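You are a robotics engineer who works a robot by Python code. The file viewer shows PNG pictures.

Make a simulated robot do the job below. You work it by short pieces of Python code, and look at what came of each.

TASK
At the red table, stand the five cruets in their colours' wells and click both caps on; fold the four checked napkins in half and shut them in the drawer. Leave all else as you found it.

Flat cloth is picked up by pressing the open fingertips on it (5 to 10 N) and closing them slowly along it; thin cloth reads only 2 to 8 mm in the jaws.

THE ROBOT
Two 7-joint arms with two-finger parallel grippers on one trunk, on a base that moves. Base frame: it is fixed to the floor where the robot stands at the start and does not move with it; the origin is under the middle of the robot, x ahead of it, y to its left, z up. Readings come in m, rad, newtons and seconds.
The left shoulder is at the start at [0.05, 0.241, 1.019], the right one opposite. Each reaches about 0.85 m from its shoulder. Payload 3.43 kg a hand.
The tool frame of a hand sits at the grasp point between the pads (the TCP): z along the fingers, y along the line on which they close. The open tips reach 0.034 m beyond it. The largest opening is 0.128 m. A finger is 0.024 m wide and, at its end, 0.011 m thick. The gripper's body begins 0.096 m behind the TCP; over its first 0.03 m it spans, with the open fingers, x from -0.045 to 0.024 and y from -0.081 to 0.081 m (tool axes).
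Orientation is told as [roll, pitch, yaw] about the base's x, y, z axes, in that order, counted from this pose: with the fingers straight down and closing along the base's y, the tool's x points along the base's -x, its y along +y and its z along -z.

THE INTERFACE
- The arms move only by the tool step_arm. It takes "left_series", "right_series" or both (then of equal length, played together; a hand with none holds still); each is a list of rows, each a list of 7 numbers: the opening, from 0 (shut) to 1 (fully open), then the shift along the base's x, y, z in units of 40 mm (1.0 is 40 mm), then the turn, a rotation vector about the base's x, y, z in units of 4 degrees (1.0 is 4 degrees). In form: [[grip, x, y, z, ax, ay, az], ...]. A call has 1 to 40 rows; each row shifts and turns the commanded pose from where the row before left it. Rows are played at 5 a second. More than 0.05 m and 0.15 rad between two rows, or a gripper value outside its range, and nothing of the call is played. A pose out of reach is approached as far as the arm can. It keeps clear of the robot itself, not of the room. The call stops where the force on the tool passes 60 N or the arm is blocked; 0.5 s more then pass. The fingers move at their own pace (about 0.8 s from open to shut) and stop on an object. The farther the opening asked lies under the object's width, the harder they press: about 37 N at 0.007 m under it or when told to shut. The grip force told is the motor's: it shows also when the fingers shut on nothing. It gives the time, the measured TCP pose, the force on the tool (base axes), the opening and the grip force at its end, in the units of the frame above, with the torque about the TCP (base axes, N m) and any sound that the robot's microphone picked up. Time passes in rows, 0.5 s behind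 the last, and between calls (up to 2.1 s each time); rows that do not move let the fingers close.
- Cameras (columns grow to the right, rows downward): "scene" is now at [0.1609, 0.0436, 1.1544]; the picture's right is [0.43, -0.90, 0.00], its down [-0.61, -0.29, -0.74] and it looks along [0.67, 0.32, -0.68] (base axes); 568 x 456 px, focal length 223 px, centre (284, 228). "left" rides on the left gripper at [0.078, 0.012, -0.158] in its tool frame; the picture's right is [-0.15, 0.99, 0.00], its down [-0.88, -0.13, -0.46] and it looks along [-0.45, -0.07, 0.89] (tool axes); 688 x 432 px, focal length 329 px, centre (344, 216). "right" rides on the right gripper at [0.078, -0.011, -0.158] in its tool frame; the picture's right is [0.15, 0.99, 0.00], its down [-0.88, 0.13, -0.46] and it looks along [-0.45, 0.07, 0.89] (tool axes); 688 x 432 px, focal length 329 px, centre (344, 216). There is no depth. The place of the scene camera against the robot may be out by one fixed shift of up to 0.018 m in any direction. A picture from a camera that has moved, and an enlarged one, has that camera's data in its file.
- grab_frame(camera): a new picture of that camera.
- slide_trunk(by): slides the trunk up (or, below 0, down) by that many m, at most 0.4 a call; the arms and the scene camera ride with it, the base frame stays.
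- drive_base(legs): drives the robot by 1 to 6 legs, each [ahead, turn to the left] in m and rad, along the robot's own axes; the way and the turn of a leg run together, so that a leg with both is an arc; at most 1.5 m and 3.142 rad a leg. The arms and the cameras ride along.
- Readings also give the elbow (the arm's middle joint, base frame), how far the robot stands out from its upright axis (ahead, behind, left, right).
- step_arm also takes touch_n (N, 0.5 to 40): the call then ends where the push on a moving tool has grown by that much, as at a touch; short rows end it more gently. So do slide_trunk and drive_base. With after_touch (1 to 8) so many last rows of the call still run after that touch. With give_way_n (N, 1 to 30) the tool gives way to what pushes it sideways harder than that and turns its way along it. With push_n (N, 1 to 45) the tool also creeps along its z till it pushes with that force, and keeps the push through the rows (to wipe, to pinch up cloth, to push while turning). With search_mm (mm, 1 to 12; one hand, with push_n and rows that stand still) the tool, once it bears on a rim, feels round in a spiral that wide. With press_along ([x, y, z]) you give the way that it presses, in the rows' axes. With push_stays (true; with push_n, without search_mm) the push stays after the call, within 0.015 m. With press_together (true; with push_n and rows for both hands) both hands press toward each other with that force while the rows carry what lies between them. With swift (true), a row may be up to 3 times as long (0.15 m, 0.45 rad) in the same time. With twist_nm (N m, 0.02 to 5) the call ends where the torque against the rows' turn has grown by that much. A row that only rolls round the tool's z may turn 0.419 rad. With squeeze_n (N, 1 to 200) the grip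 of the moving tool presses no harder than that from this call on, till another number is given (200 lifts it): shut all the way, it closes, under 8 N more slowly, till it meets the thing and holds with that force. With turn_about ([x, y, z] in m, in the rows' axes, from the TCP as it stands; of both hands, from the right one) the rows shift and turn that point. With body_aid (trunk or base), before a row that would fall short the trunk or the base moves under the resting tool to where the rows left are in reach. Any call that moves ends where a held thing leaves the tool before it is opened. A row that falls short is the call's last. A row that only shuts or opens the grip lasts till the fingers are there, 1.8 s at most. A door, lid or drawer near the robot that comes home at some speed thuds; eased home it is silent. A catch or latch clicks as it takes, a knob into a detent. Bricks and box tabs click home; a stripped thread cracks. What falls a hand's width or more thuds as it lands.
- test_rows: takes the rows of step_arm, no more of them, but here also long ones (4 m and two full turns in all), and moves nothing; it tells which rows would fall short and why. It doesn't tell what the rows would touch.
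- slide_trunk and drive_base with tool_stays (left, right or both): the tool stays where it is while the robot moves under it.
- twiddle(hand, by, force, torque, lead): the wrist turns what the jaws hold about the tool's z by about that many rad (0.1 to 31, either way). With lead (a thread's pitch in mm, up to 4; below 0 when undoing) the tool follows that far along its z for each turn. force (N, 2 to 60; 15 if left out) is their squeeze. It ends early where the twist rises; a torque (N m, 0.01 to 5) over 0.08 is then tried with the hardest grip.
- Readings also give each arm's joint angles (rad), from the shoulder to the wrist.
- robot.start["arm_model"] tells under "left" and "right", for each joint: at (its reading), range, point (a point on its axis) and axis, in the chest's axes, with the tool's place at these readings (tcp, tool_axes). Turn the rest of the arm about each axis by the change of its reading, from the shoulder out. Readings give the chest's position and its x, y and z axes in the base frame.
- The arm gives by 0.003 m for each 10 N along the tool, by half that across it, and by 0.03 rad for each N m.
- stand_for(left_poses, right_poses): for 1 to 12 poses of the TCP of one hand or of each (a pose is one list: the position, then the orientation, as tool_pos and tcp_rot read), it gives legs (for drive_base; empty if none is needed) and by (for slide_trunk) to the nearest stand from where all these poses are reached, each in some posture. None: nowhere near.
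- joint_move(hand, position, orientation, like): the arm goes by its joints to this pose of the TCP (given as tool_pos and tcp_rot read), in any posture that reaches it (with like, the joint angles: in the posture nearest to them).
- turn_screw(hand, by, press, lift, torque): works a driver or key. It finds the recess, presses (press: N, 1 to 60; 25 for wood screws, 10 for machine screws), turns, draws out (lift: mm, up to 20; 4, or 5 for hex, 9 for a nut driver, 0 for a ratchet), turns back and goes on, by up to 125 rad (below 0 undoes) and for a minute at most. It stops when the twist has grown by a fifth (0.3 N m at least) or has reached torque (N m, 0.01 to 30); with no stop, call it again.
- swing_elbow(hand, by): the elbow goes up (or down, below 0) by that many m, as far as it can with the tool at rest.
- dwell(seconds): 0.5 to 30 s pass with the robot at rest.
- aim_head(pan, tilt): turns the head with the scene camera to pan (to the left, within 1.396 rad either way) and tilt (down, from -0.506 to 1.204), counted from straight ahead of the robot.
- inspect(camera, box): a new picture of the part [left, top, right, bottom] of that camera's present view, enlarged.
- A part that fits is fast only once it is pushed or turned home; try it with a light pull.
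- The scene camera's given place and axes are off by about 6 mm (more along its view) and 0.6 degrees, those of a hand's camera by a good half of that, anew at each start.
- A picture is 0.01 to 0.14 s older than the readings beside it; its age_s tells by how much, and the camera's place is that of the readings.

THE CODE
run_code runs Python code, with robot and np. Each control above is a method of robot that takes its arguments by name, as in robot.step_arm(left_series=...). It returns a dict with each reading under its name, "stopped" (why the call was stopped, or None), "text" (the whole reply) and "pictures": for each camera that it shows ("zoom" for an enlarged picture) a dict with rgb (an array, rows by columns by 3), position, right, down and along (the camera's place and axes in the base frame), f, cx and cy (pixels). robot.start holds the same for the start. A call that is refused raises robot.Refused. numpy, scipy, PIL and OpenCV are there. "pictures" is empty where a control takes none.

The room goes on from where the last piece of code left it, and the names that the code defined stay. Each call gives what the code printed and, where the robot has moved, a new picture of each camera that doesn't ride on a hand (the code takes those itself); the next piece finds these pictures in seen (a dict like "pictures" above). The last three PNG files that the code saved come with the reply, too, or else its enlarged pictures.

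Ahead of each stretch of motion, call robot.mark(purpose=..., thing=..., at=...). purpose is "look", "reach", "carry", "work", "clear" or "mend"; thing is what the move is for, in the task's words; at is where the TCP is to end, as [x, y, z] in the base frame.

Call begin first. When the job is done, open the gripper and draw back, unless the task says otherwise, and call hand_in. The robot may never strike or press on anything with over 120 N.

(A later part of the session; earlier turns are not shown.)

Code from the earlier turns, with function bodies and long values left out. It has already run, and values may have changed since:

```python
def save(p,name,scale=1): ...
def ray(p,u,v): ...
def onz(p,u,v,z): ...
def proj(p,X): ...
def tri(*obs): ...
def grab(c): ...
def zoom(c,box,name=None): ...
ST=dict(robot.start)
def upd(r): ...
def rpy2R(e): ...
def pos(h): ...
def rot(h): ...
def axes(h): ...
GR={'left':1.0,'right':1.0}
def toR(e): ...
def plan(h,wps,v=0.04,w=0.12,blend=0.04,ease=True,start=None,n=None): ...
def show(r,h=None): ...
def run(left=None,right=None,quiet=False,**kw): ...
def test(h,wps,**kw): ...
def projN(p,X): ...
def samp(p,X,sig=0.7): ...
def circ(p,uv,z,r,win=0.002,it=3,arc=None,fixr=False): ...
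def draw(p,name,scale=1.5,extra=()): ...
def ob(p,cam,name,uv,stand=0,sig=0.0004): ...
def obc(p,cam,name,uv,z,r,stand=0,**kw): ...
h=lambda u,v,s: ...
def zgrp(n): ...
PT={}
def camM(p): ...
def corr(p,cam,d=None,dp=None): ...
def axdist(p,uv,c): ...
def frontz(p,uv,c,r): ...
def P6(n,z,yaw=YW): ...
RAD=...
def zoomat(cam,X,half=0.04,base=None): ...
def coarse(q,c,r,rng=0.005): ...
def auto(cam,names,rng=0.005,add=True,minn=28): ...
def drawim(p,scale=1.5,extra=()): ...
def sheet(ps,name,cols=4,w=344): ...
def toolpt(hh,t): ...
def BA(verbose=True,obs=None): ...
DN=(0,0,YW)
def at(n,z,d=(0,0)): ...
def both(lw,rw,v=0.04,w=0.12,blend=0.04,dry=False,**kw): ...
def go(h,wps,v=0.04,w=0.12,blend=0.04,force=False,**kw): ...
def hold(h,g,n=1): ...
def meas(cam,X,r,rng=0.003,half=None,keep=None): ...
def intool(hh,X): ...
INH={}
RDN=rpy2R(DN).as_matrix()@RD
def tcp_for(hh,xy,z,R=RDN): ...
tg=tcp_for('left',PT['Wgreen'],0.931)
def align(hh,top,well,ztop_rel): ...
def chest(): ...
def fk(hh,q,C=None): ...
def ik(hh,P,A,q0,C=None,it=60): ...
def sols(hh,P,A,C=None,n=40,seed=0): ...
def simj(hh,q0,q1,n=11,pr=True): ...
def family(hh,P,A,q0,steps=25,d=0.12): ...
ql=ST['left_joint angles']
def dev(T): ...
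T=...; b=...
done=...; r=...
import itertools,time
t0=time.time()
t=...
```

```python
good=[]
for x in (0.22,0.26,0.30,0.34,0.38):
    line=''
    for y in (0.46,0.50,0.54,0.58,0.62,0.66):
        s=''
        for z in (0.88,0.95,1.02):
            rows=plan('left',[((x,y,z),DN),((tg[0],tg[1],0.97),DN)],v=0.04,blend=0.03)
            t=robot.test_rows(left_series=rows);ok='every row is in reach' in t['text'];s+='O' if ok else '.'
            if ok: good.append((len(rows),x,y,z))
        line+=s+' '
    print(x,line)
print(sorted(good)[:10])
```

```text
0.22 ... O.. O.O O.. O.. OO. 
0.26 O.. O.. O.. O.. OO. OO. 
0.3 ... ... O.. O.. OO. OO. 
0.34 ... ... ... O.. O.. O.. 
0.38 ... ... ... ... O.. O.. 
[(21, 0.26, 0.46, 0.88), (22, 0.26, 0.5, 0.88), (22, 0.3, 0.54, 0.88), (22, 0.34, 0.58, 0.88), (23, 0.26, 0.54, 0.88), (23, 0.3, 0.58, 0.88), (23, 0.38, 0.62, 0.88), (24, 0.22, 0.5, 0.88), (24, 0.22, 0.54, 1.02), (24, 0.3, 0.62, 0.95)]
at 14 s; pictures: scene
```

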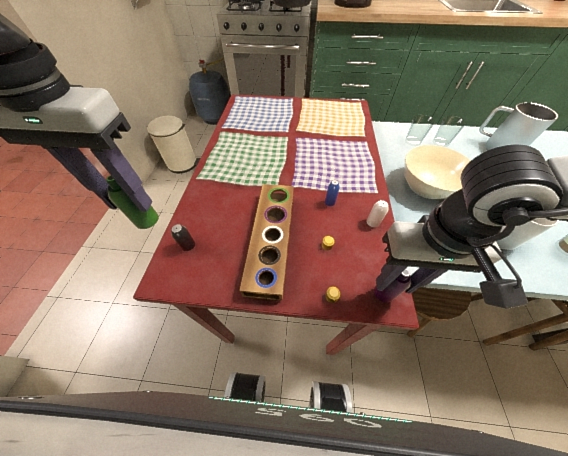

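```python
done=False
for B_ in [(0.50,0.35,1.07),(0.52,0.33,1.10),(0.47,0.40,1.08),(0.55,0.30,1.10),(0.42,0.48,1.05),(0.40,0.52,1.0)]:
    F=family('left',B_,RDN,[1.9,0.9,-1.7,2,1.8,-1.6,0.9],d=0.3);c=[]
    for b in F:
        T=simj('left',ql,b,9,False);c.append((max(t for p,t in T),min(p[2] for p,t in T),dev(T),b))
    c=[x for x in sorted(c,key=lambda s:s[0]) if x[0]<25 and abs(x[3][5])<1.95][:3]
    for t,z,dv,b in c:
        try:
            r=upd(robot.joint_move(hand='left',position=list(B_),orientation=list(DN),like=[float(x) for x in b]));done=True;break
        except robot.Refused as e: print(B_,round(t),round(z,3),round(dv,3),b.round(2),e)
    if done: break
if done: show(r,'left');print(B_,ST['left_joint angles'],ST['left_elbow'])
```

```text
(0.5, 0.35, 1.07) 20 1.012 0.11 [ 1.88  1.   -1.43  1.9   1.87 -1.89  0.95] it found no way there; nothing moved
(0.5, 0.35, 1.07) 23 1.012 0.105 [ 2.05  1.   -1.65  1.9   1.92 -1.8   0.92] it found no way there; nothing moved
(0.52, 0.33, 1.1) 24 1.019 0.108 [ 1.92  0.88 -1.41  1.79  1.89 -1.93  0.98] it found no way there; nothing moved
(0.47, 0.4, 1.08) 18 1.019 0.103 [ 2.09  1.16 -1.64  1.93  1.92 -1.88  0.81] it found no way there; nothing moved
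(0.47, 0.4, 1.08) 21 1.019 0.102 [ 2.28  1.15 -1.86  1.93  1.96 -1.81  0.78] it found no way there; nothing moved
(0.47, 0.4, 1.08) 23 1.016 0.098 [ 2.45  1.12 -2.08  1.93  2.01 -1.73  0.74] it found no way there; nothing moved
left pos [0.4204, 0.4806, 1.0498] rot [0.0, 0.002, 0.175] F [-0.3, 0.0, -0.8] M [-0.03, -0.15, -0.22] open 0.0421 gf 17.5
(0.42, 0.48, 1.05) [1.944, 1.447, -1.51, 1.972, 1.794, -1.95, 0.569] [0.157, 0.569, 1.171]
at 19 s; pictures: scene
```

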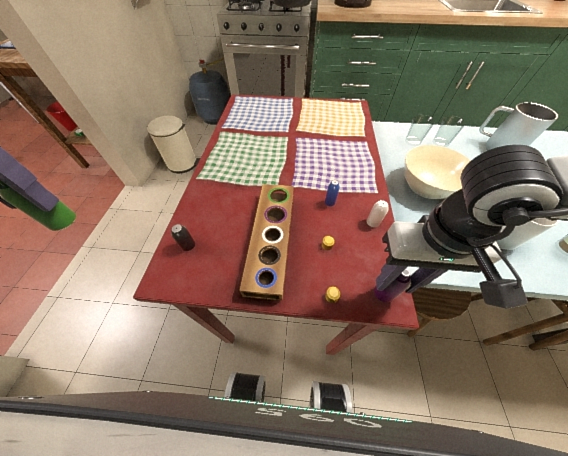

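```python
r=go('left',[((tg[0],tg[1],0.965),DN),(tg,DN)],v=0.04,blend=0.025)
if r: d=align('left','Tgreen','Wgreen',0);print(ST['left_joint angles'],ST['chest position'])
```

```text
left pos [0.6894, 0.1743, 0.9317] rot [-0.002, -0.003, 0.167] F [0.1, -0.2, -1.0] M [0.1, 0.06, 0.19] open 0.0421 gf 17.7
  > left joints allow a turn about the tool's z of: [3.84, -2.094]
meas left [0.6921 0.1748 0.9576] r 0.0050 72
in hand [-0.0028 -0.     -0.0259] was [-0.0027 -0.0001 -0.0259]
meas left [0.6917 0.1758 0.8437] r 0.0283 49
well - top [-0.4  1. ] well - map [0.3 0.7]
[1.667, 0.215, -1.676, 1.121, 1.689, -1.532, 0.89] [0.1505, 0.0129, 1.1487]
at 22 s; pictures: scene, z1.png
```

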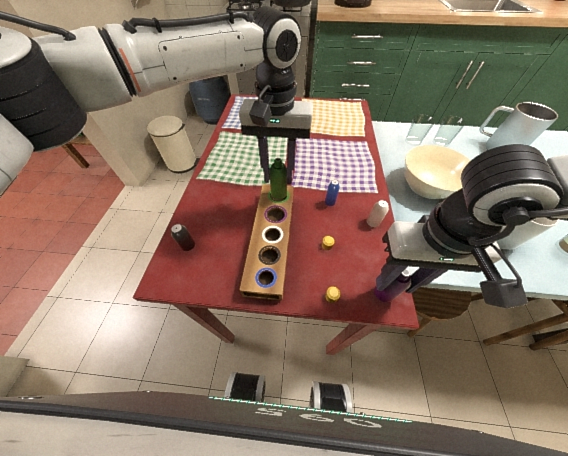

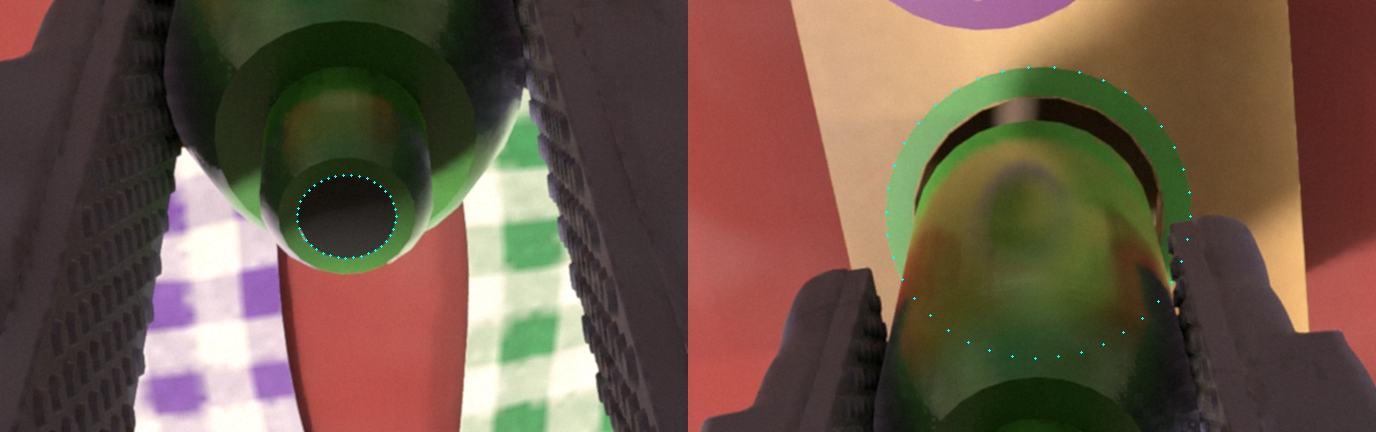

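```python
def lower(hh,d,ztarget,touch=7,step=0.005,**kw):
    g=GR[hh];dz=ztarget-pos(hh)[2];n=int(np.ceil(-dz/step));rows=[[g,0,0,dz/n/0.04,0,0,0] for _ in range(n)]
    rows[0][1]=float(d[0]/0.04);rows[0][2]=float(d[1]/0.04);rows[0][3]*=0.4
    for q in rows[1:]: q[3]+=0.6*dz/n/0.04/(n-1)
    return run(**{hh:rows},touch_n=touch,**kw)
r=lower('left',d,0.886)
```

```text
left pos [0.6884, 0.1755, 0.8953] rot [-0.002, -0.002, 0.167] F [-1.0, 0.4, 1.2] M [-0.13, -0.07, 0.14] open 0.0421 gf 17.5
STOPPED: stopped in row 10 (left hand): the force on the tool changed by as much as was asked; the commanded pose now lies on the row's line, as far along as the tool got
  > left joints allow a turn about the tool's z of: [3.84, -2.094]
  > stopped in row 10 (left hand): the force on the tool changed by as much as was asked; the commanded pose now lies on the row's line, as far along as the tool got
at 25 s; pictures: scene
```

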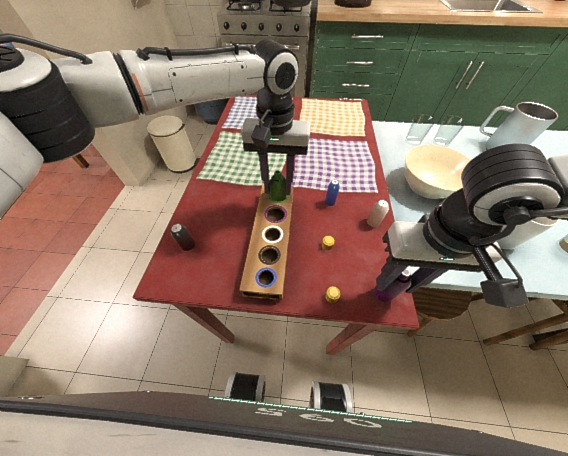

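```python
robot.mark(purpose='clear',thing='green cruet in its well',at=list(pos('left')))
g=0.062/0.128
r=run(left=hold('left',g),quiet=True)
k=[];c=meas('left',np.r_[PT['Wgreen'][:2],0.9212],RAD['Tgreen'],keep=k)
pl=pos('left');pr=pos('right');tr=tcp_for('right',PT['Wpurple'],0.931)
robot.mark(purpose='carry',thing='purple cruet to the purple well; left hand reaches for the black cruet',at=list(tcp_for('right',PT['Wpurple'],0.895)))
g=0.058/0.128
r=both([((pl[0],pl[1],0.985),DN,None),(at('Tblack',0.975),DN,g),(at('Tblack',0.875),DN,g)],[((pr[0],pr[1],0.96),DN),((tr[0],tr[1],0.96),DN),(tr,DN)],v=0.035,blend=0.025)
if r: d=align('right','Tpurple','Wpurple',0);c=meas('left',PT['Tblack'],RAD['Tblack']);print(intool('left',c))
```

```text
meas left [0.6913 0.176  0.9212] r 0.0050 72
left pos [0.5091, 0.3539, 0.8747] rot [0.003, 0.002, 0.176] F [-0.1, 1.2, 1.1] M [-0.41, -0.09, 0.12] open 0.0592 gf 0.0
right pos [0.6264, 0.1637, 0.9307] rot [-0.005, 0.0, 0.171] F [0.4, -1.7, -1.1] M [0.45, -0.02, -0.02] open 0.0421 gf 18.9
  > left joints allow a turn about the tool's z of: [3.84, -1.92]
  > right joints allow a turn about the tool's z of: [4.887, -0.873]
meas right [0.6283 0.1642 0.9574] r 0.0050 72
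in hand [-0.002   0.     -0.0267] was [-0.0019  0.0002 -0.0267]
meas right [0.6284 0.1641 0.8437] r 0.0284 48
well - top [ 0.  -0.1] well - map [ 0.1 -0.2]
meas left [0.5094 0.3544 0.8758] r 0.0019 72
[-0.00040799  0.00047226 -0.00108266]
at 29 s; pictures: scene, z1.png
```

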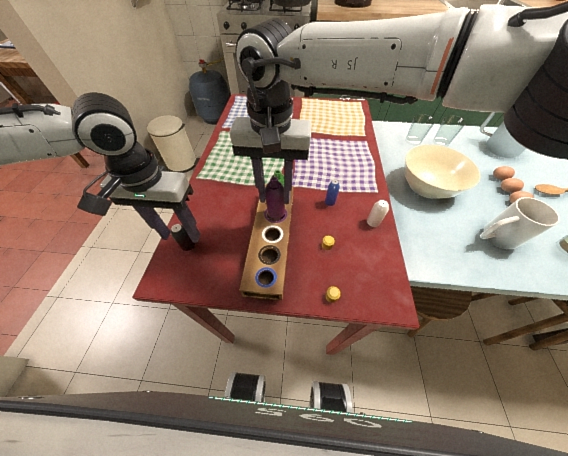

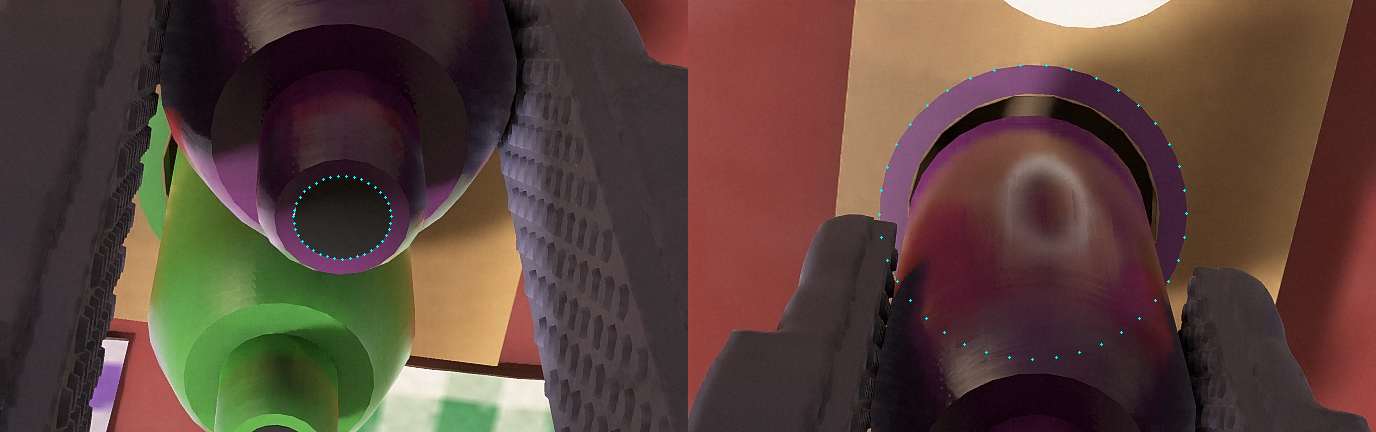

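```python
r=lower('right',d+np.array([0,0.0006]),0.888)
if abs(pos('right')[2]-0.8945)<0.003:
    robot.mark(purpose='reach',thing='black cruet; right hand lets go of the purple cruet',at=list(pos('left')))
    r=run(hold('left',0.0),hold('right',0.062/0.128),squeeze_n=20)
    c=meas('left',PT['Tblack'],RAD['Tblack']);INH['left']=intool('left',c);print(INH['left'])
    c=meas('right',np.r_[PT['Wpurple'][:2],0.9212],RAD['Tpurple'])
```

```text
right pos [0.6267, 0.1634, 0.8945] rot [-0.005, -0.002, 0.171] F [0.4, -2.2, 0.1] M [0.35, 0.2, 0.03] open 0.0421 gf 18.3
STOPPED: stopped in row 9 (right hand): the force on the tool changed by as much as was asked; the commanded pose now lies on the row's line, as far along as the tool got
  > right joints allow a turn about the tool's z of: [5.061, -0.873]
  > stopped in row 9 (right hand): the force on the tool changed by as much as was asked; the commanded pose now lies on the row's line, as far along as the tool got
left pos [0.5089, 0.3537, 0.8753] rot [0.003, 0.002, 0.176] F [-0.5, 0.2, 0.8] M [-0.21, -0.12, 0.03] open 0.034 gf 17.9
right pos [0.6265, 0.1644, 0.8945] rot [-0.005, -0.002, 0.171] F [0.1, -2.3, -1.0] M [0.5, 0.15, -0.02] open 0.0621 gf 0.0
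  > left joints allow a turn about the tool's z of: [3.84, -1.92]
  > right joints allow a turn about the tool's z of: [5.061, -0.873]
meas left [0.5096 0.3538 0.8758] r 0.0019 72
[-7.58465722e-04 -2.73798200e-06 -4.84779500e-04]
meas right [0.6287 0.1635 0.9212] r 0.0050 72
at 34 s; pictures: scene, 259_zoom.png, 261_zoom.png
```

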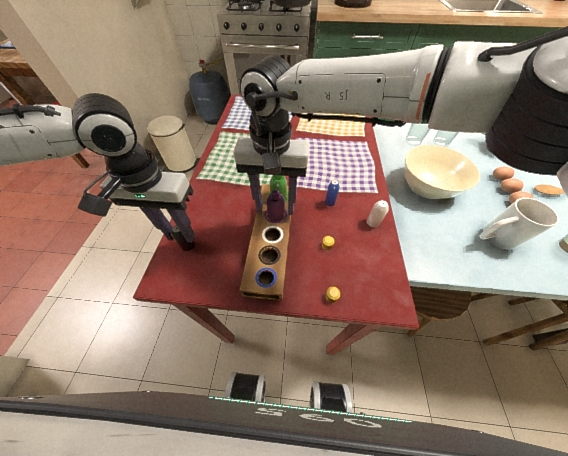

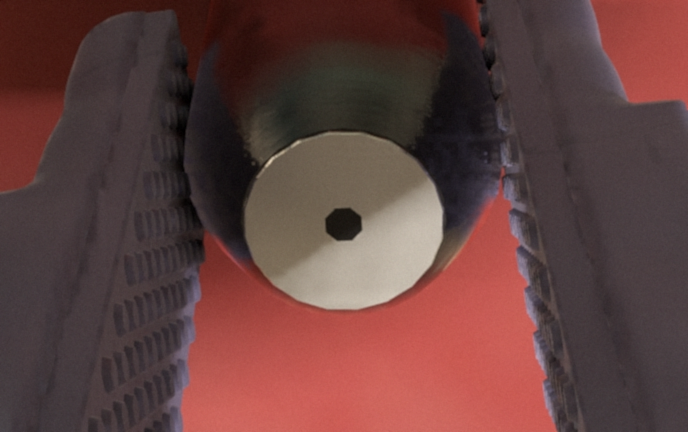

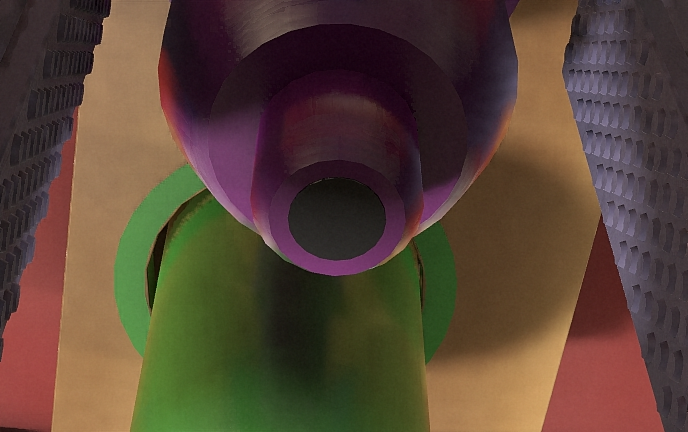

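```python
pl=pos('left');pr=pos('right');tl=tcp_for('left',PT['Wblack'],0.923)
robot.mark(purpose='carry',thing='black cruet to the black well; right hand reaches for the white cruet',at=list(tcp_for('left',PT['Wblack'],0.887)))
g=0.058/0.128
r=both([((pl[0],pl[1],0.95),DN),((tl[0],tl[1],0.95),DN),(tl,DN)],[((pr[0],pr[1],0.985),DN,None),(at('Twhite',0.975),DN,g),(at('Twhite',0.875),DN,g)],v=0.035,blend=0.025)
if r: d=align('left','Tblack','Wblack',0);c=meas('right',PT['Twhite'],RAD['Twhite']);print(intool('right',c))
```

```text
left pos [0.5154, 0.1451, 0.9227] rot [-0.003, -0.002, 0.169] F [-0.5, 0.8, 0.0] M [-0.16, -0.17, 0.08] open 0.034 gf 17.5
right pos [0.7009, -0.0805, 0.8745] rot [0.002, 0.0, 0.171] F [0.0, -0.8, -0.3] M [0.37, -0.05, 0.08] open 0.0591 gf 0.0
  > left joints allow a turn about the tool's z of: [4.363, -1.571]
  > right joints allow a turn about the tool's z of: [5.411, -0.698]
meas left [0.5163 0.1452 0.9232] r 0.0019 72
in hand [-0.0009 -0.0001 -0.0005] was [-0.0008 -0.     -0.0005]
meas left [0.5164 0.1455 0.8437] r 0.0243 45
well - top [0.1 0.3] well - map [0.6 0.5]
meas right [ 0.7016 -0.0801  0.8758] r 0.0019 72
[-0.00078533  0.00026334 -0.00128273]
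at 37 s; pictures: scene, z1.png
```

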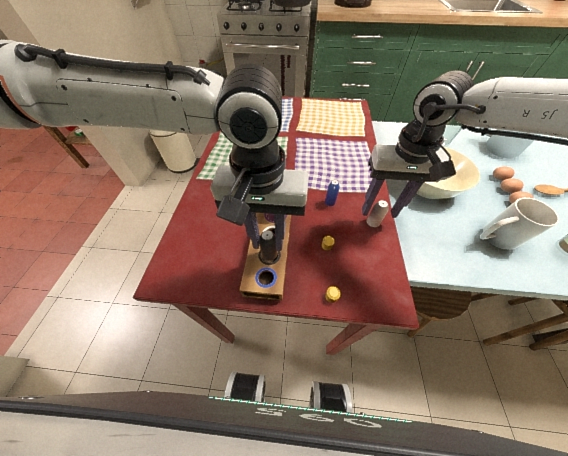

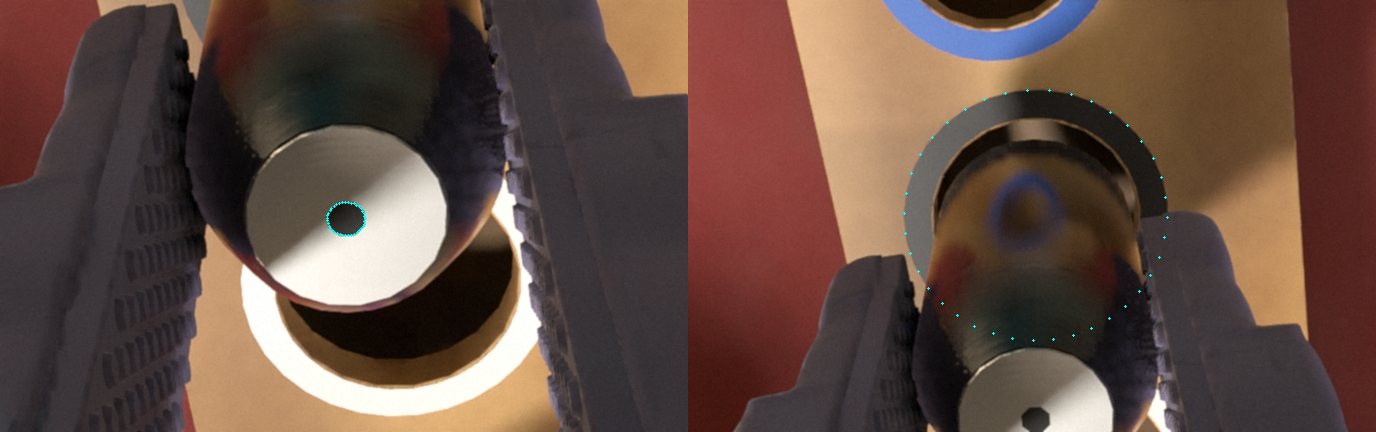

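```python
r=lower('left',d+np.array([0,0.0003]),0.881)
if abs(pos('left')[2]-0.887)<0.003:
    robot.mark(purpose='reach',thing='white cruet; left hand lets go of the black cruet',at=list(pos('right')))
    r=run(hold('left',0.054/0.128),hold('right',0.0),squeeze_n=20)
    c=meas('right',PT['Twhite'],RAD['Twhite']);INH['right']=intool('right',c);print(INH['right'])
    pl=pos('left');g=0.050/0.128
    test('left',[((pl[0],pl[1],0.95),DN,None),(at('cap1',0.94),DN,g),(at('cap1',0.8415),DN,g)],v=0.035,blend=0.025)
save(grab('scene'),'z1.png')
```

```text
left pos [0.515, 0.1462, 0.8871] rot [-0.003, -0.003, 0.169] F [-1.5, -0.1, 1.2] M [0.03, -0.38, 0.08] open 0.034 gf 17.8
STOPPED: stopped in row 9 (left hand): the force on the tool changed by as much as was asked; the commanded pose now lies on the row's line, as far along as the tool got
  > left joints allow a turn about the tool's z of: [4.363, -1.396]
  > stopped in row 9 (left hand): the force on the tool changed by as much as was asked; the commanded pose now lies on the row's line, as far along as the tool got
left pos [0.515, 0.1462, 0.8871] rot [-0.003, -0.003, 0.169] F [-1.9, -0.1, 0.4] M [-0.01, -0.4, 0.08] open 0.054 gf 0.1
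right pos [0.7009, -0.0802, 0.8751] rot [0.003, 0.0, 0.173] F [0.1, -1.0, 0.1] M [0.34, -0.01, -0.05] open 0.034 gf 17.9
  > left joints allow a turn about the tool's z of: [4.363, -1.396]
  > right joints allow a turn about the tool's z of: [5.411, -0.698]
meas right [ 0.7015 -0.0803  0.8758] r 0.0019 72
[-0.00061464 -0.00025064 -0.00068401]
every row is in reach
at 41 s; pictures: scene, z1.png
```

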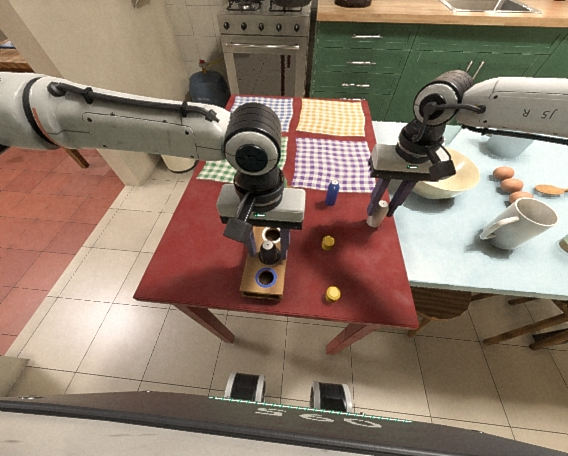

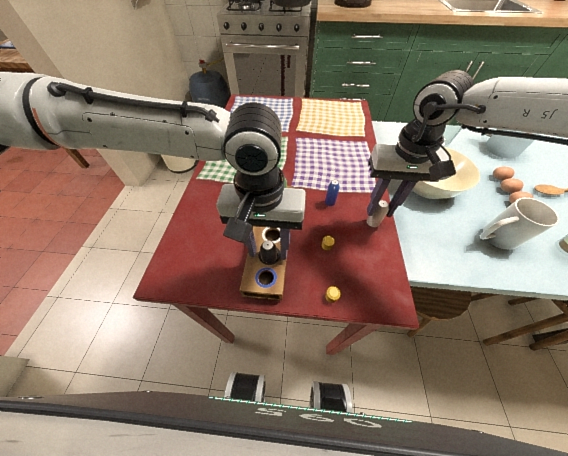

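```python
robot.mark(purpose='reach',thing='near yellow cap',at=list(at('cap1',0.8415)))
r=go('left',[((pl[0],pl[1],0.95),DN,None),(at('cap1',0.94),DN,g),(at('cap1',0.8415),DN,g)],v=0.035,blend=0.025)
k=[]
c=meas('left',PT['cap1'],0.009,rng=0.0012,keep=k);print(intool('left',c))
c=meas('left',PT['cap1']-[0,0,0.004],0.0135,rng=0.002,keep=k);print(intool('left',c))
sheet(k,'z1.png',2,688)
```

```text
left pos [0.4768, -0.005, 0.8411] rot [0.004, 0.007, 0.178] F [-0.4, -0.7, 0.4] M [0.11, -0.09, 0.06] open 0.051 gf 0.0
  > left joints allow a turn about the tool's z of: [4.712, -1.222]
meas left [ 0.4775 -0.0036  0.8274] r 0.0090 72
[-0.00100396  0.00121582  0.01366457]
meas left [ 0.4775 -0.0036  0.8234] r 0.0135 69
[-0.0010257   0.00118738  0.01766444]
at 44 s; pictures: scene, z1.png
```

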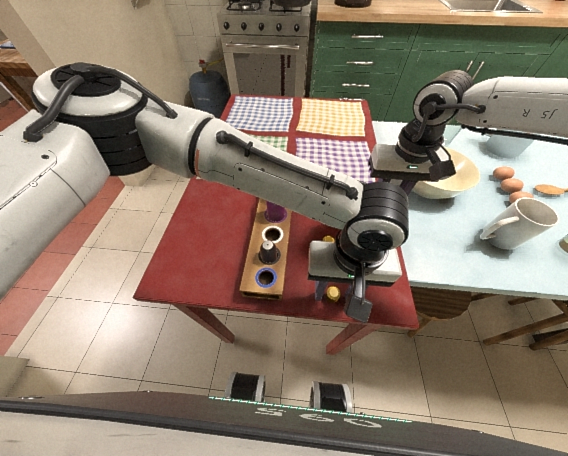

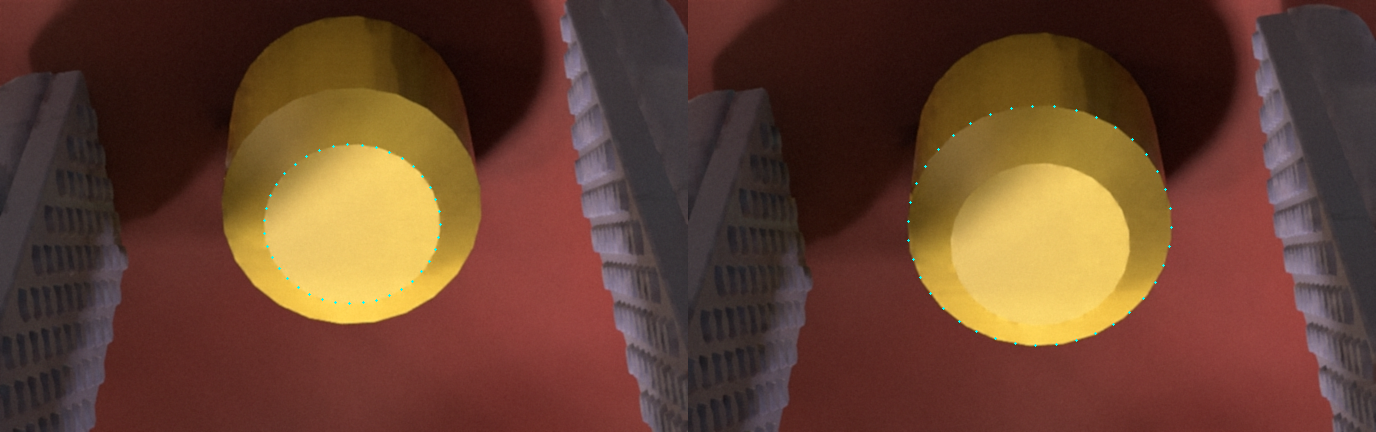

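```python
r=run(left=hold('left',0.0),squeeze_n=200)
c=meas('left',PT['cap1']-[0,0,0.004],0.0135,rng=0.002);INH['left']=intool('left',c);RCAPL=rot('left');ZCAPL=pos('left')[2];print(INH['left'])
pl=pos('left');pr=pos('right');tr=tcp_for('right',PT['Wwhite'],0.923)
robot.mark(purpose='carry',thing='white cruet to the white well; left hand takes the cap aside',at=list(tcp_for('right',PT['Wwhite'],0.887)))
L=plan('left',[((pl[0],pl[1],0.98),DN),((0.50,0.20,0.99),DN),((0.60,0.39,0.99),DN)],v=0.04,blend=0.05)
R=hold('right',0.0,4)+plan('right',[((pr[0],pr[1],0.945),DN),((0.585,0.07,0.945),DN),((tr[0],tr[1],0.945),DN),(tr,DN)],v=0.03,blend=0.025)
n=max(len(L),len(R));print(len(L),len(R));L+=hold('left',0.0,n-len(L));R+=hold('right',0.0,n-len(R))
t=robot.test_rows(left_series=L,right_series=R);print(t['text'])
if 'every row' in t['text']:
    r=run(L,R);d=align('right','Twhite','Wwhite',0)
```

```text
left pos [0.4768, -0.0049, 0.8413] rot [0.002, 0.0, 0.176] F [-0.4, -0.8, 0.5] M [0.05, -0.07, 0.02] open 0.026 gf 36.9
  > left joints allow a turn about the tool's z of: [4.712, -1.222]
meas left [ 0.4775 -0.0047  0.8234] r 0.0135 60
[-7.38667992e-04  1.40693567e-05  1.78663567e-02]
16 18
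every row is in reach
left pos [0.6001, 0.3904, 0.9898] rot [0.004, 0.0, 0.175] F [-0.3, -0.6, -0.7] M [0.03, -0.25, -0.06] open 0.026 gf 36.8
right pos [0.5677, 0.1541, 0.9226] rot [0.002, 0.0, 0.173] F [-0.5, -1.3, -0.6] M [0.47, 0.01, -0.22] open 0.034 gf 17.7
  > left joints allow a turn about the tool's z of: [3.665, -2.269]
  > right joints allow a turn about the tool's z of: [4.712, -1.222]
meas right [0.5683 0.1538 0.9233] r 0.0019 72
in hand [-0.0006 -0.0004 -0.0007] was [-0.0006 -0.0003 -0.0007]
meas right [0.5692 0.1537 0.8437] r 0.0244 46
well - top [ 0.9 -0.1] well - map [ 0.1 -0.4]
at 49 s; pictures: scene, z1.png
```

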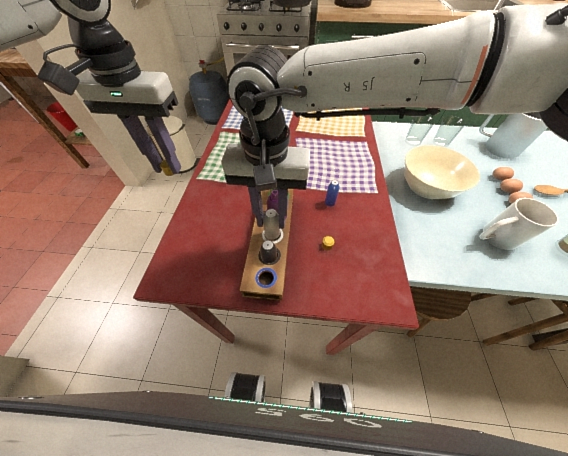

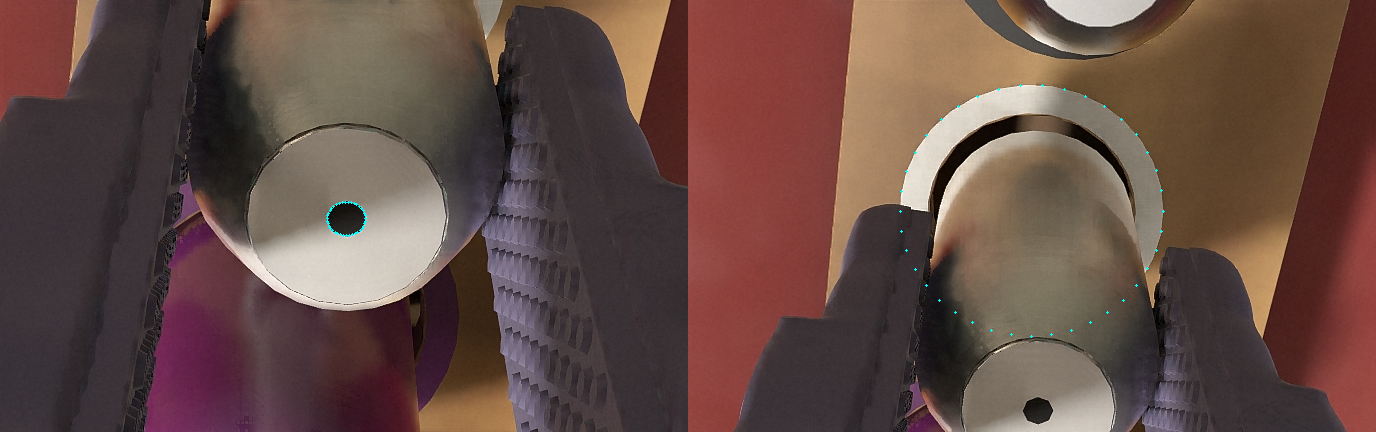

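```python
r=lower('right',d,0.881)
if abs(pos('right')[2]-0.887)<0.003:
    robot.mark(purpose='clear',thing='white cruet in its well',at=list(pos('right')))
    g=0.054/0.128
    r=run(right=hold('right',g),quiet=True)
    pr=pos('right')
    robot.mark(purpose='reach',thing='blue cruet',at=list(at('Tblue',0.876)))
    r=go('right',[((pr[0],pr[1],0.98),DN),(at('Tblue',0.97),DN),(at('Tblue',0.876),DN)],v=0.035,blend=0.025)
    if r: c=meas('right',PT['Tblue'],RAD['Tblue']);print(intool('right',c),ST['right_joint angles'])
save(grab('right'),'z1.png')
```

```text
right pos [0.5694, 0.1546, 0.887] rot [0.002, -0.002, 0.173] F [-0.1, -0.5, 1.1] M [0.16, -0.25, -0.04] open 0.034 gf 17.7
STOPPED: stopped in row 9 (right hand): the force on the tool changed by as much as was asked; the commanded pose now lies on the row's line, as far along as the tool got
  > right joints allow a turn about the tool's z of: [5.061, -1.222]
  > stopped in row 9 (right hand): the force on the tool changed by as much as was asked; the commanded pose now lies on the row's line, as far along as the tool got
right pos [0.7384, 0.0395, 0.8752] rot [-0.004, 0.0, 0.173] F [0.8, -0.8, 1.1] M [0.25, 0.16, -0.12] open 0.054 gf 0.0
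  > right joints allow a turn about the tool's z of: [5.585, -0.524]
meas right [0.7393 0.04   0.8798] r 0.0019 72
[-0.00100792  0.00028814 -0.00459776] [1.635, 0.15, -1.862, 0.958, -1.356, 1.382, -2.361]
at 55 s; pictures: scene, z1.png
```

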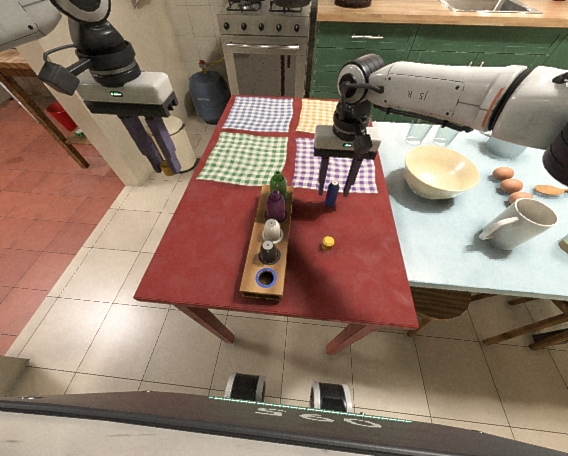

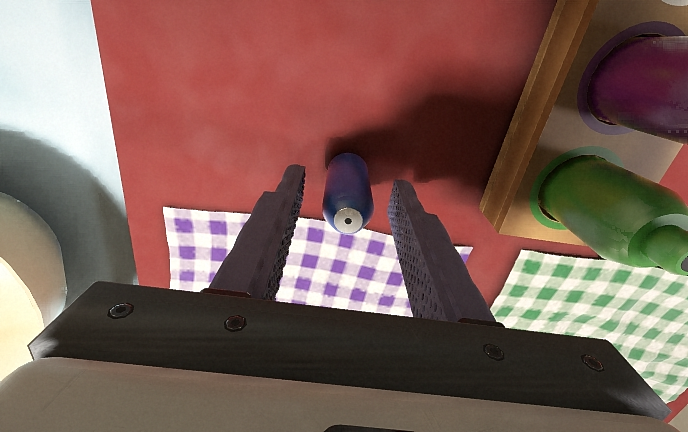

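```python
r=run(right=hold('right',0.0),squeeze_n=20)
c=meas('right',PT['Tblue'],RAD['Tblue']);INH['right']=intool('right',c);print(INH['right'])
pr=pos('right');tr=tcp_for('right',PT['Wblue'],0.923)
robot.mark(purpose='carry',thing='blue cruet to the blue well',at=list(tcp_for('right',PT['Wblue'],0.887)))
r=go('right',[((pr[0],pr[1],0.945),DN),((0.478,0.045,0.945),DN),((tr[0],tr[1],0.945),DN),(tr,DN)],v=0.035,blend=0.04)
if r: d=align('right','Tblue','Wblue',0)
```

```text
right pos [0.7385, 0.0393, 0.8758] rot [-0.004, -0.002, 0.173] F [0.3, -1.1, 0.8] M [0.28, 0.1, -0.14] open 0.029 gf 18.2
  > right joints allow a turn about the tool's z of: [5.585, -0.524]
meas right [0.7396 0.039  0.8798] r 0.0019 72
[-0.00104915 -0.0005162  -0.00399245]
right pos [0.4633, 0.1367, 0.9228] rot [0.004, 0.007, 0.171] F [-0.3, -0.8, 0.5] M [0.15, -0.01, -0.1] open 0.029 gf 18.3
  > right joints allow a turn about the tool's z of: [4.189, -1.571]
meas right [0.4644 0.1364 0.9268] r 0.0019 72
in hand [-0.001  -0.0005 -0.004 ] was [-0.001  -0.0005 -0.004 ]
meas right [0.4649 0.136  0.8437] r 0.0220 50
well - top [ 0.5 -0.4] well - map [ 0.4 -0.2]
at 60 s; pictures: scene, z1.png
```

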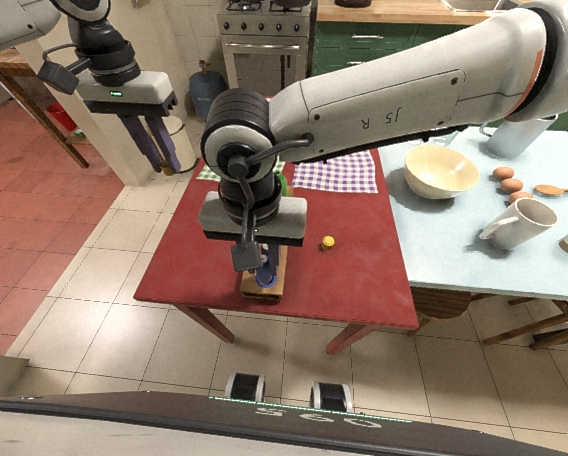

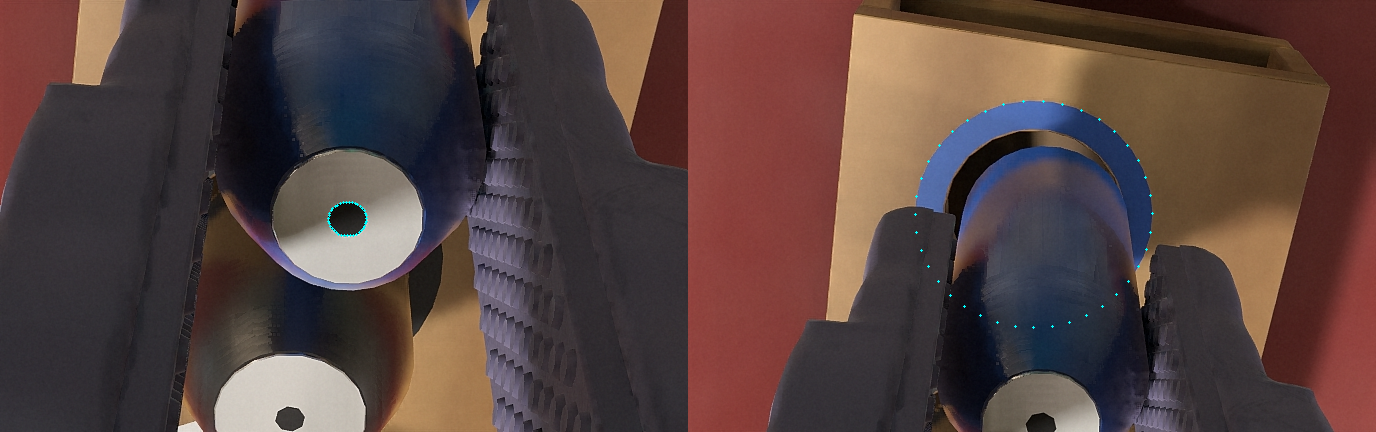

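```python
r=lower('right',d+np.array([0.0005,-0.0005]),0.881)
if abs(pos('right')[2]-0.8876)<0.003:
    robot.mark(purpose='clear',thing='blue cruet in its well',at=list(pos('right')))
    g=0.050/0.128
    r=run(right=hold('right',g),quiet=True)
    pr=pos('right');NG=np.array([0.6913,0.176,0.9212]);NP=np.array([0.6287,0.1635,0.9212])
    tl=tcp_for('left',NG,1.013)
    robot.mark(purpose='carry',thing='cap to the green cruet; right hand reaches for the second cap',at=list(tcp_for('left',NG,0.945)))
    r=both([((0.62,0.36,1.0),DN),(tl,DN)],[((pr[0],pr[1],0.955),DN),((0.50,0.06,0.955),DN),(at('cap2',0.93),DN),(at('cap2',0.8415),DN)],v=0.035,blend=0.025)
    if r:
        k=[]
        c=meas('right',PT['cap2']-[0,0,0.004],0.0135,rng=0.002,keep=k);print(intool('right',c))
        n=meas('left',NG,0.005,rng=0.002,keep=k);c=meas('left',toolpt('left',INH['left']),0.0135,rng=0.002,keep=k);print(intool('left',c),(n-c)[:2]*1000)
        sheet(k,'z1.png',3,460)
```

```text
right pos [0.4648, 0.1355, 0.8877] rot [0.004, 0.005, 0.173] F [0.1, 0.1, 1.1] M [-0.08, 0.16, 0.0] open 0.0288 gf 17.3
STOPPED: stopped in row 9 (right hand): the force on the tool changed by as much as was asked; the commanded pose now lies on the row's line, as far along as the tool got
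  > right joints allow a turn about the tool's z of: [4.538, -1.571]
  > stopped in row 9 (right hand): the force on the tool changed by as much as was asked; the commanded pose now lies on the row's line, as far along as the tool got
left pos [0.6895, 0.1761, 1.0126] rot [-0.003, -0.005, 0.175] F [0.3, -0.3, 1.0] M [0.07, 0.06, -0.12] open 0.026 gf 36.5
right pos [0.5987, 0.0254, 0.8421] rot [-0.005, -0.002, 0.173] F [-0.7, -0.9, 2.1] M [0.21, -0.04, -0.18] open 0.0498 gf 0.1
  > left joints allow a turn about the tool's z of: [3.84, -2.094]
  > right joints allow a turn about the tool's z of: [4.887, -1.047]
meas right [0.5992 0.025  0.8234] r 0.0134 70
[-0.00034577 -0.00036346  0.01866907]
meas left [0.691  0.1758 0.9212] r 0.0050 66
meas left [0.6906 0.1762 0.9947] r 0.0135 57
[-1.05264436e-03 -8.43343875e-05  1.78682218e-02] [ 0.40035821 -0.35302622]
at 65 s; pictures: scene, z1.png
```

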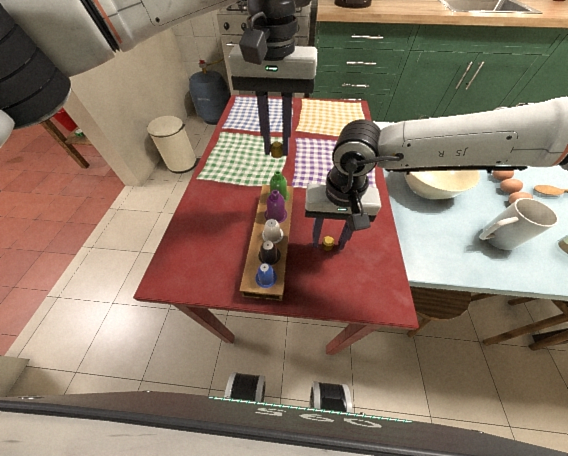

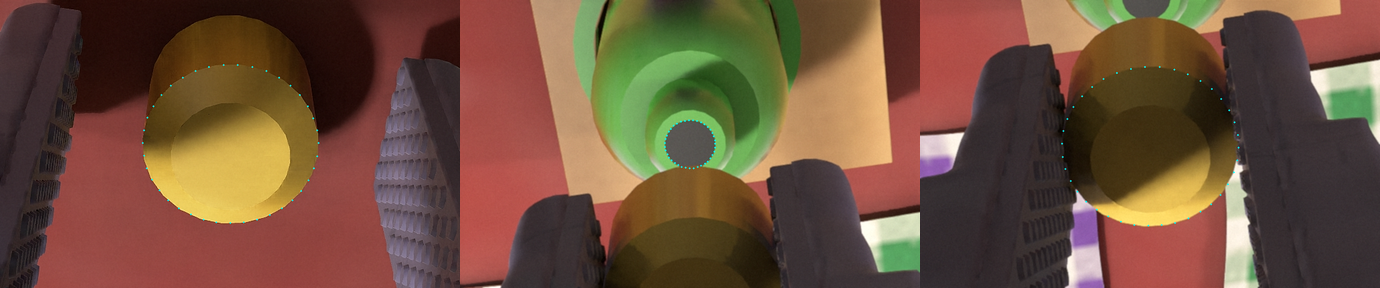

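```python
d=(n-c)[:2]
robot.mark(purpose='work',thing='cap onto the green cruet',at=list(tcp_for('left',NG,0.943)))
g=GR['left'];dz=0.964-pos('left')[2]
rows=[[g,d[0]/0.04,d[1]/0.04,dz*0.4/0.04,0,0,0],[g,0,0,dz*0.4/0.04,0,0,0],[g,0,0,dz*0.2/0.04,0,0,0]]+[[g,0,0,-0.003/0.04,0,0,0] for _ in range(8)]
r=run(left=[[float(x) for x in q] for q in rows],touch_n=7)
p=zoomat('left',NG,half=0.03);save(p,'z1.png')
```

```text
left pos [0.6904, 0.1759, 0.9467] rot [-0.003, -0.005, 0.175] F [-1.0, 0.8, 1.4] M [-0.02, -0.11, -0.03] open 0.026 gf 37.0
STOPPED: stopped in row 11 (left hand): the force on the tool changed by as much as was asked; the commanded pose now lies on the row's line, as far along as the tool got
  > left joints allow a turn about the tool's z of: [3.84, -2.094]
  > stopped in row 11 (left hand): the force on the tool changed by as much as was asked; the commanded pose now lies on the row's line, as far along as the tool got
at 70 s; pictures: scene, z1.png
```

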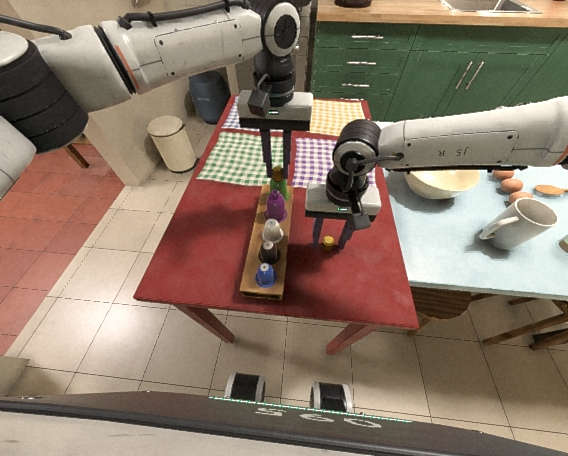

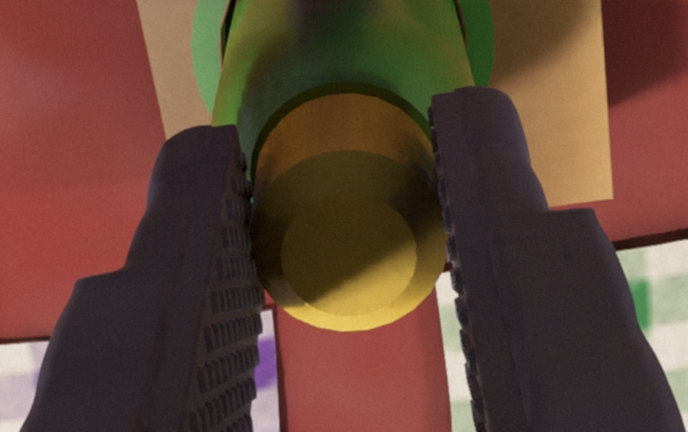

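```python
r=run(left=hold('left',0.0,8),push_n=32)
p=zoomat('left',NG,half=0.03);save(p,'z1.png')
c=meas('left',toolpt('left',INH['left']),0.0135,rng=0.002);print(intool('left',c))
```

```text
left pos [0.6904, 0.1753, 0.9448] rot [-0.003, -0.019, 0.176] F [-4.0, 3.2, 32.4] M [0.23, -0.11, -0.03] open 0.026 gf 37.4
  > left joints allow a turn about the tool's z of: [3.84, -2.094]
  > heard: snap
meas left [0.6921 0.1755 0.927 ] r 0.0135 54
[-1.41435861e-03 -2.06063778e-05  1.78793004e-02]
at 71 s; pictures: scene, z1.png
```

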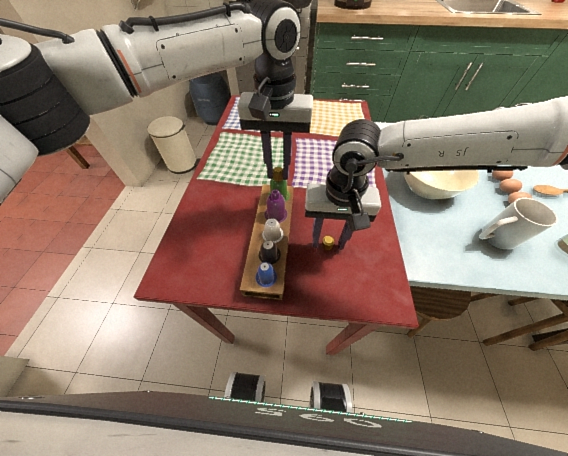

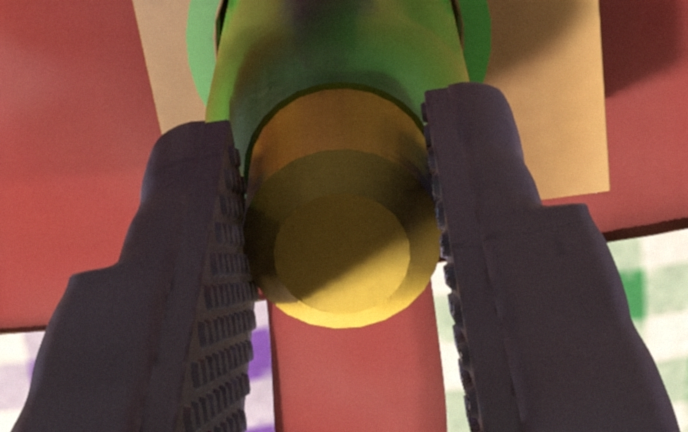

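```python
before=zoomat('scene',NG,half=0.05)
r=run(left=[[0.0,0,0,0.003/0.04,0,0,0],[0.0,0,0,0.003/0.04,0,0,0],[0.0,0,0,0,0,0,0]])
after=zoomat('scene',NG,half=0.05)
p=zoomat('left',NG,half=0.03)
sheet([before,after,p],'z1.png',3,500)
```

```text
left pos [0.6907, 0.1753, 0.9449] rot [-0.004, -0.017, 0.176] F [-2.1, 2.2, 21.3] M [0.23, -0.04, -0.03] open 0.026 gf 36.6
  > left joints allow a turn about the tool's z of: [3.84, -2.094]
at 72 s; pictures: scene, z1.png
```

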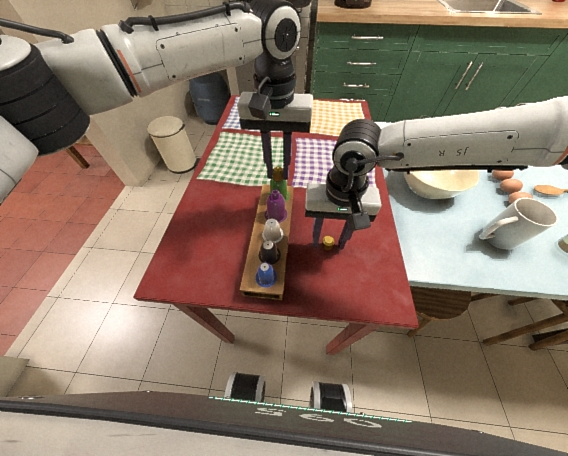

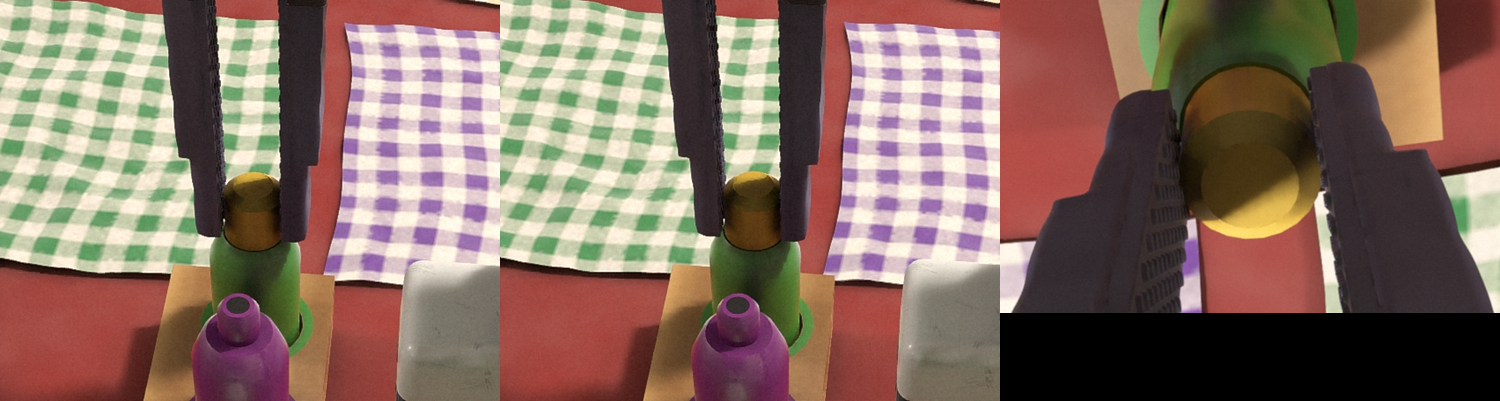

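```python
r=run(left=[[0.0,0,0,0.006/0.04,0,0,0],[0.0,0,0,0.006/0.04,0,0,0],[0.0,0,0,0.004/0.04,0,0,0],[0.0,0,0,0,0,0,0]])
after=zoomat('scene',NG,half=0.05)
p=zoomat('left',NG,half=0.03)
sheet([before,after,p],'z1.png',3,500)
```

```text
left pos [0.6907, 0.1755, 0.9491] rot [-0.003, -0.007, 0.175] F [-0.1, 0.0, -1.4] M [0.09, -0.22, -0.1] open 0.026 gf 36.7
  > left joints allow a turn about the tool's z of: [3.84, -2.094]
at 73 s; pictures: scene, z1.png
```

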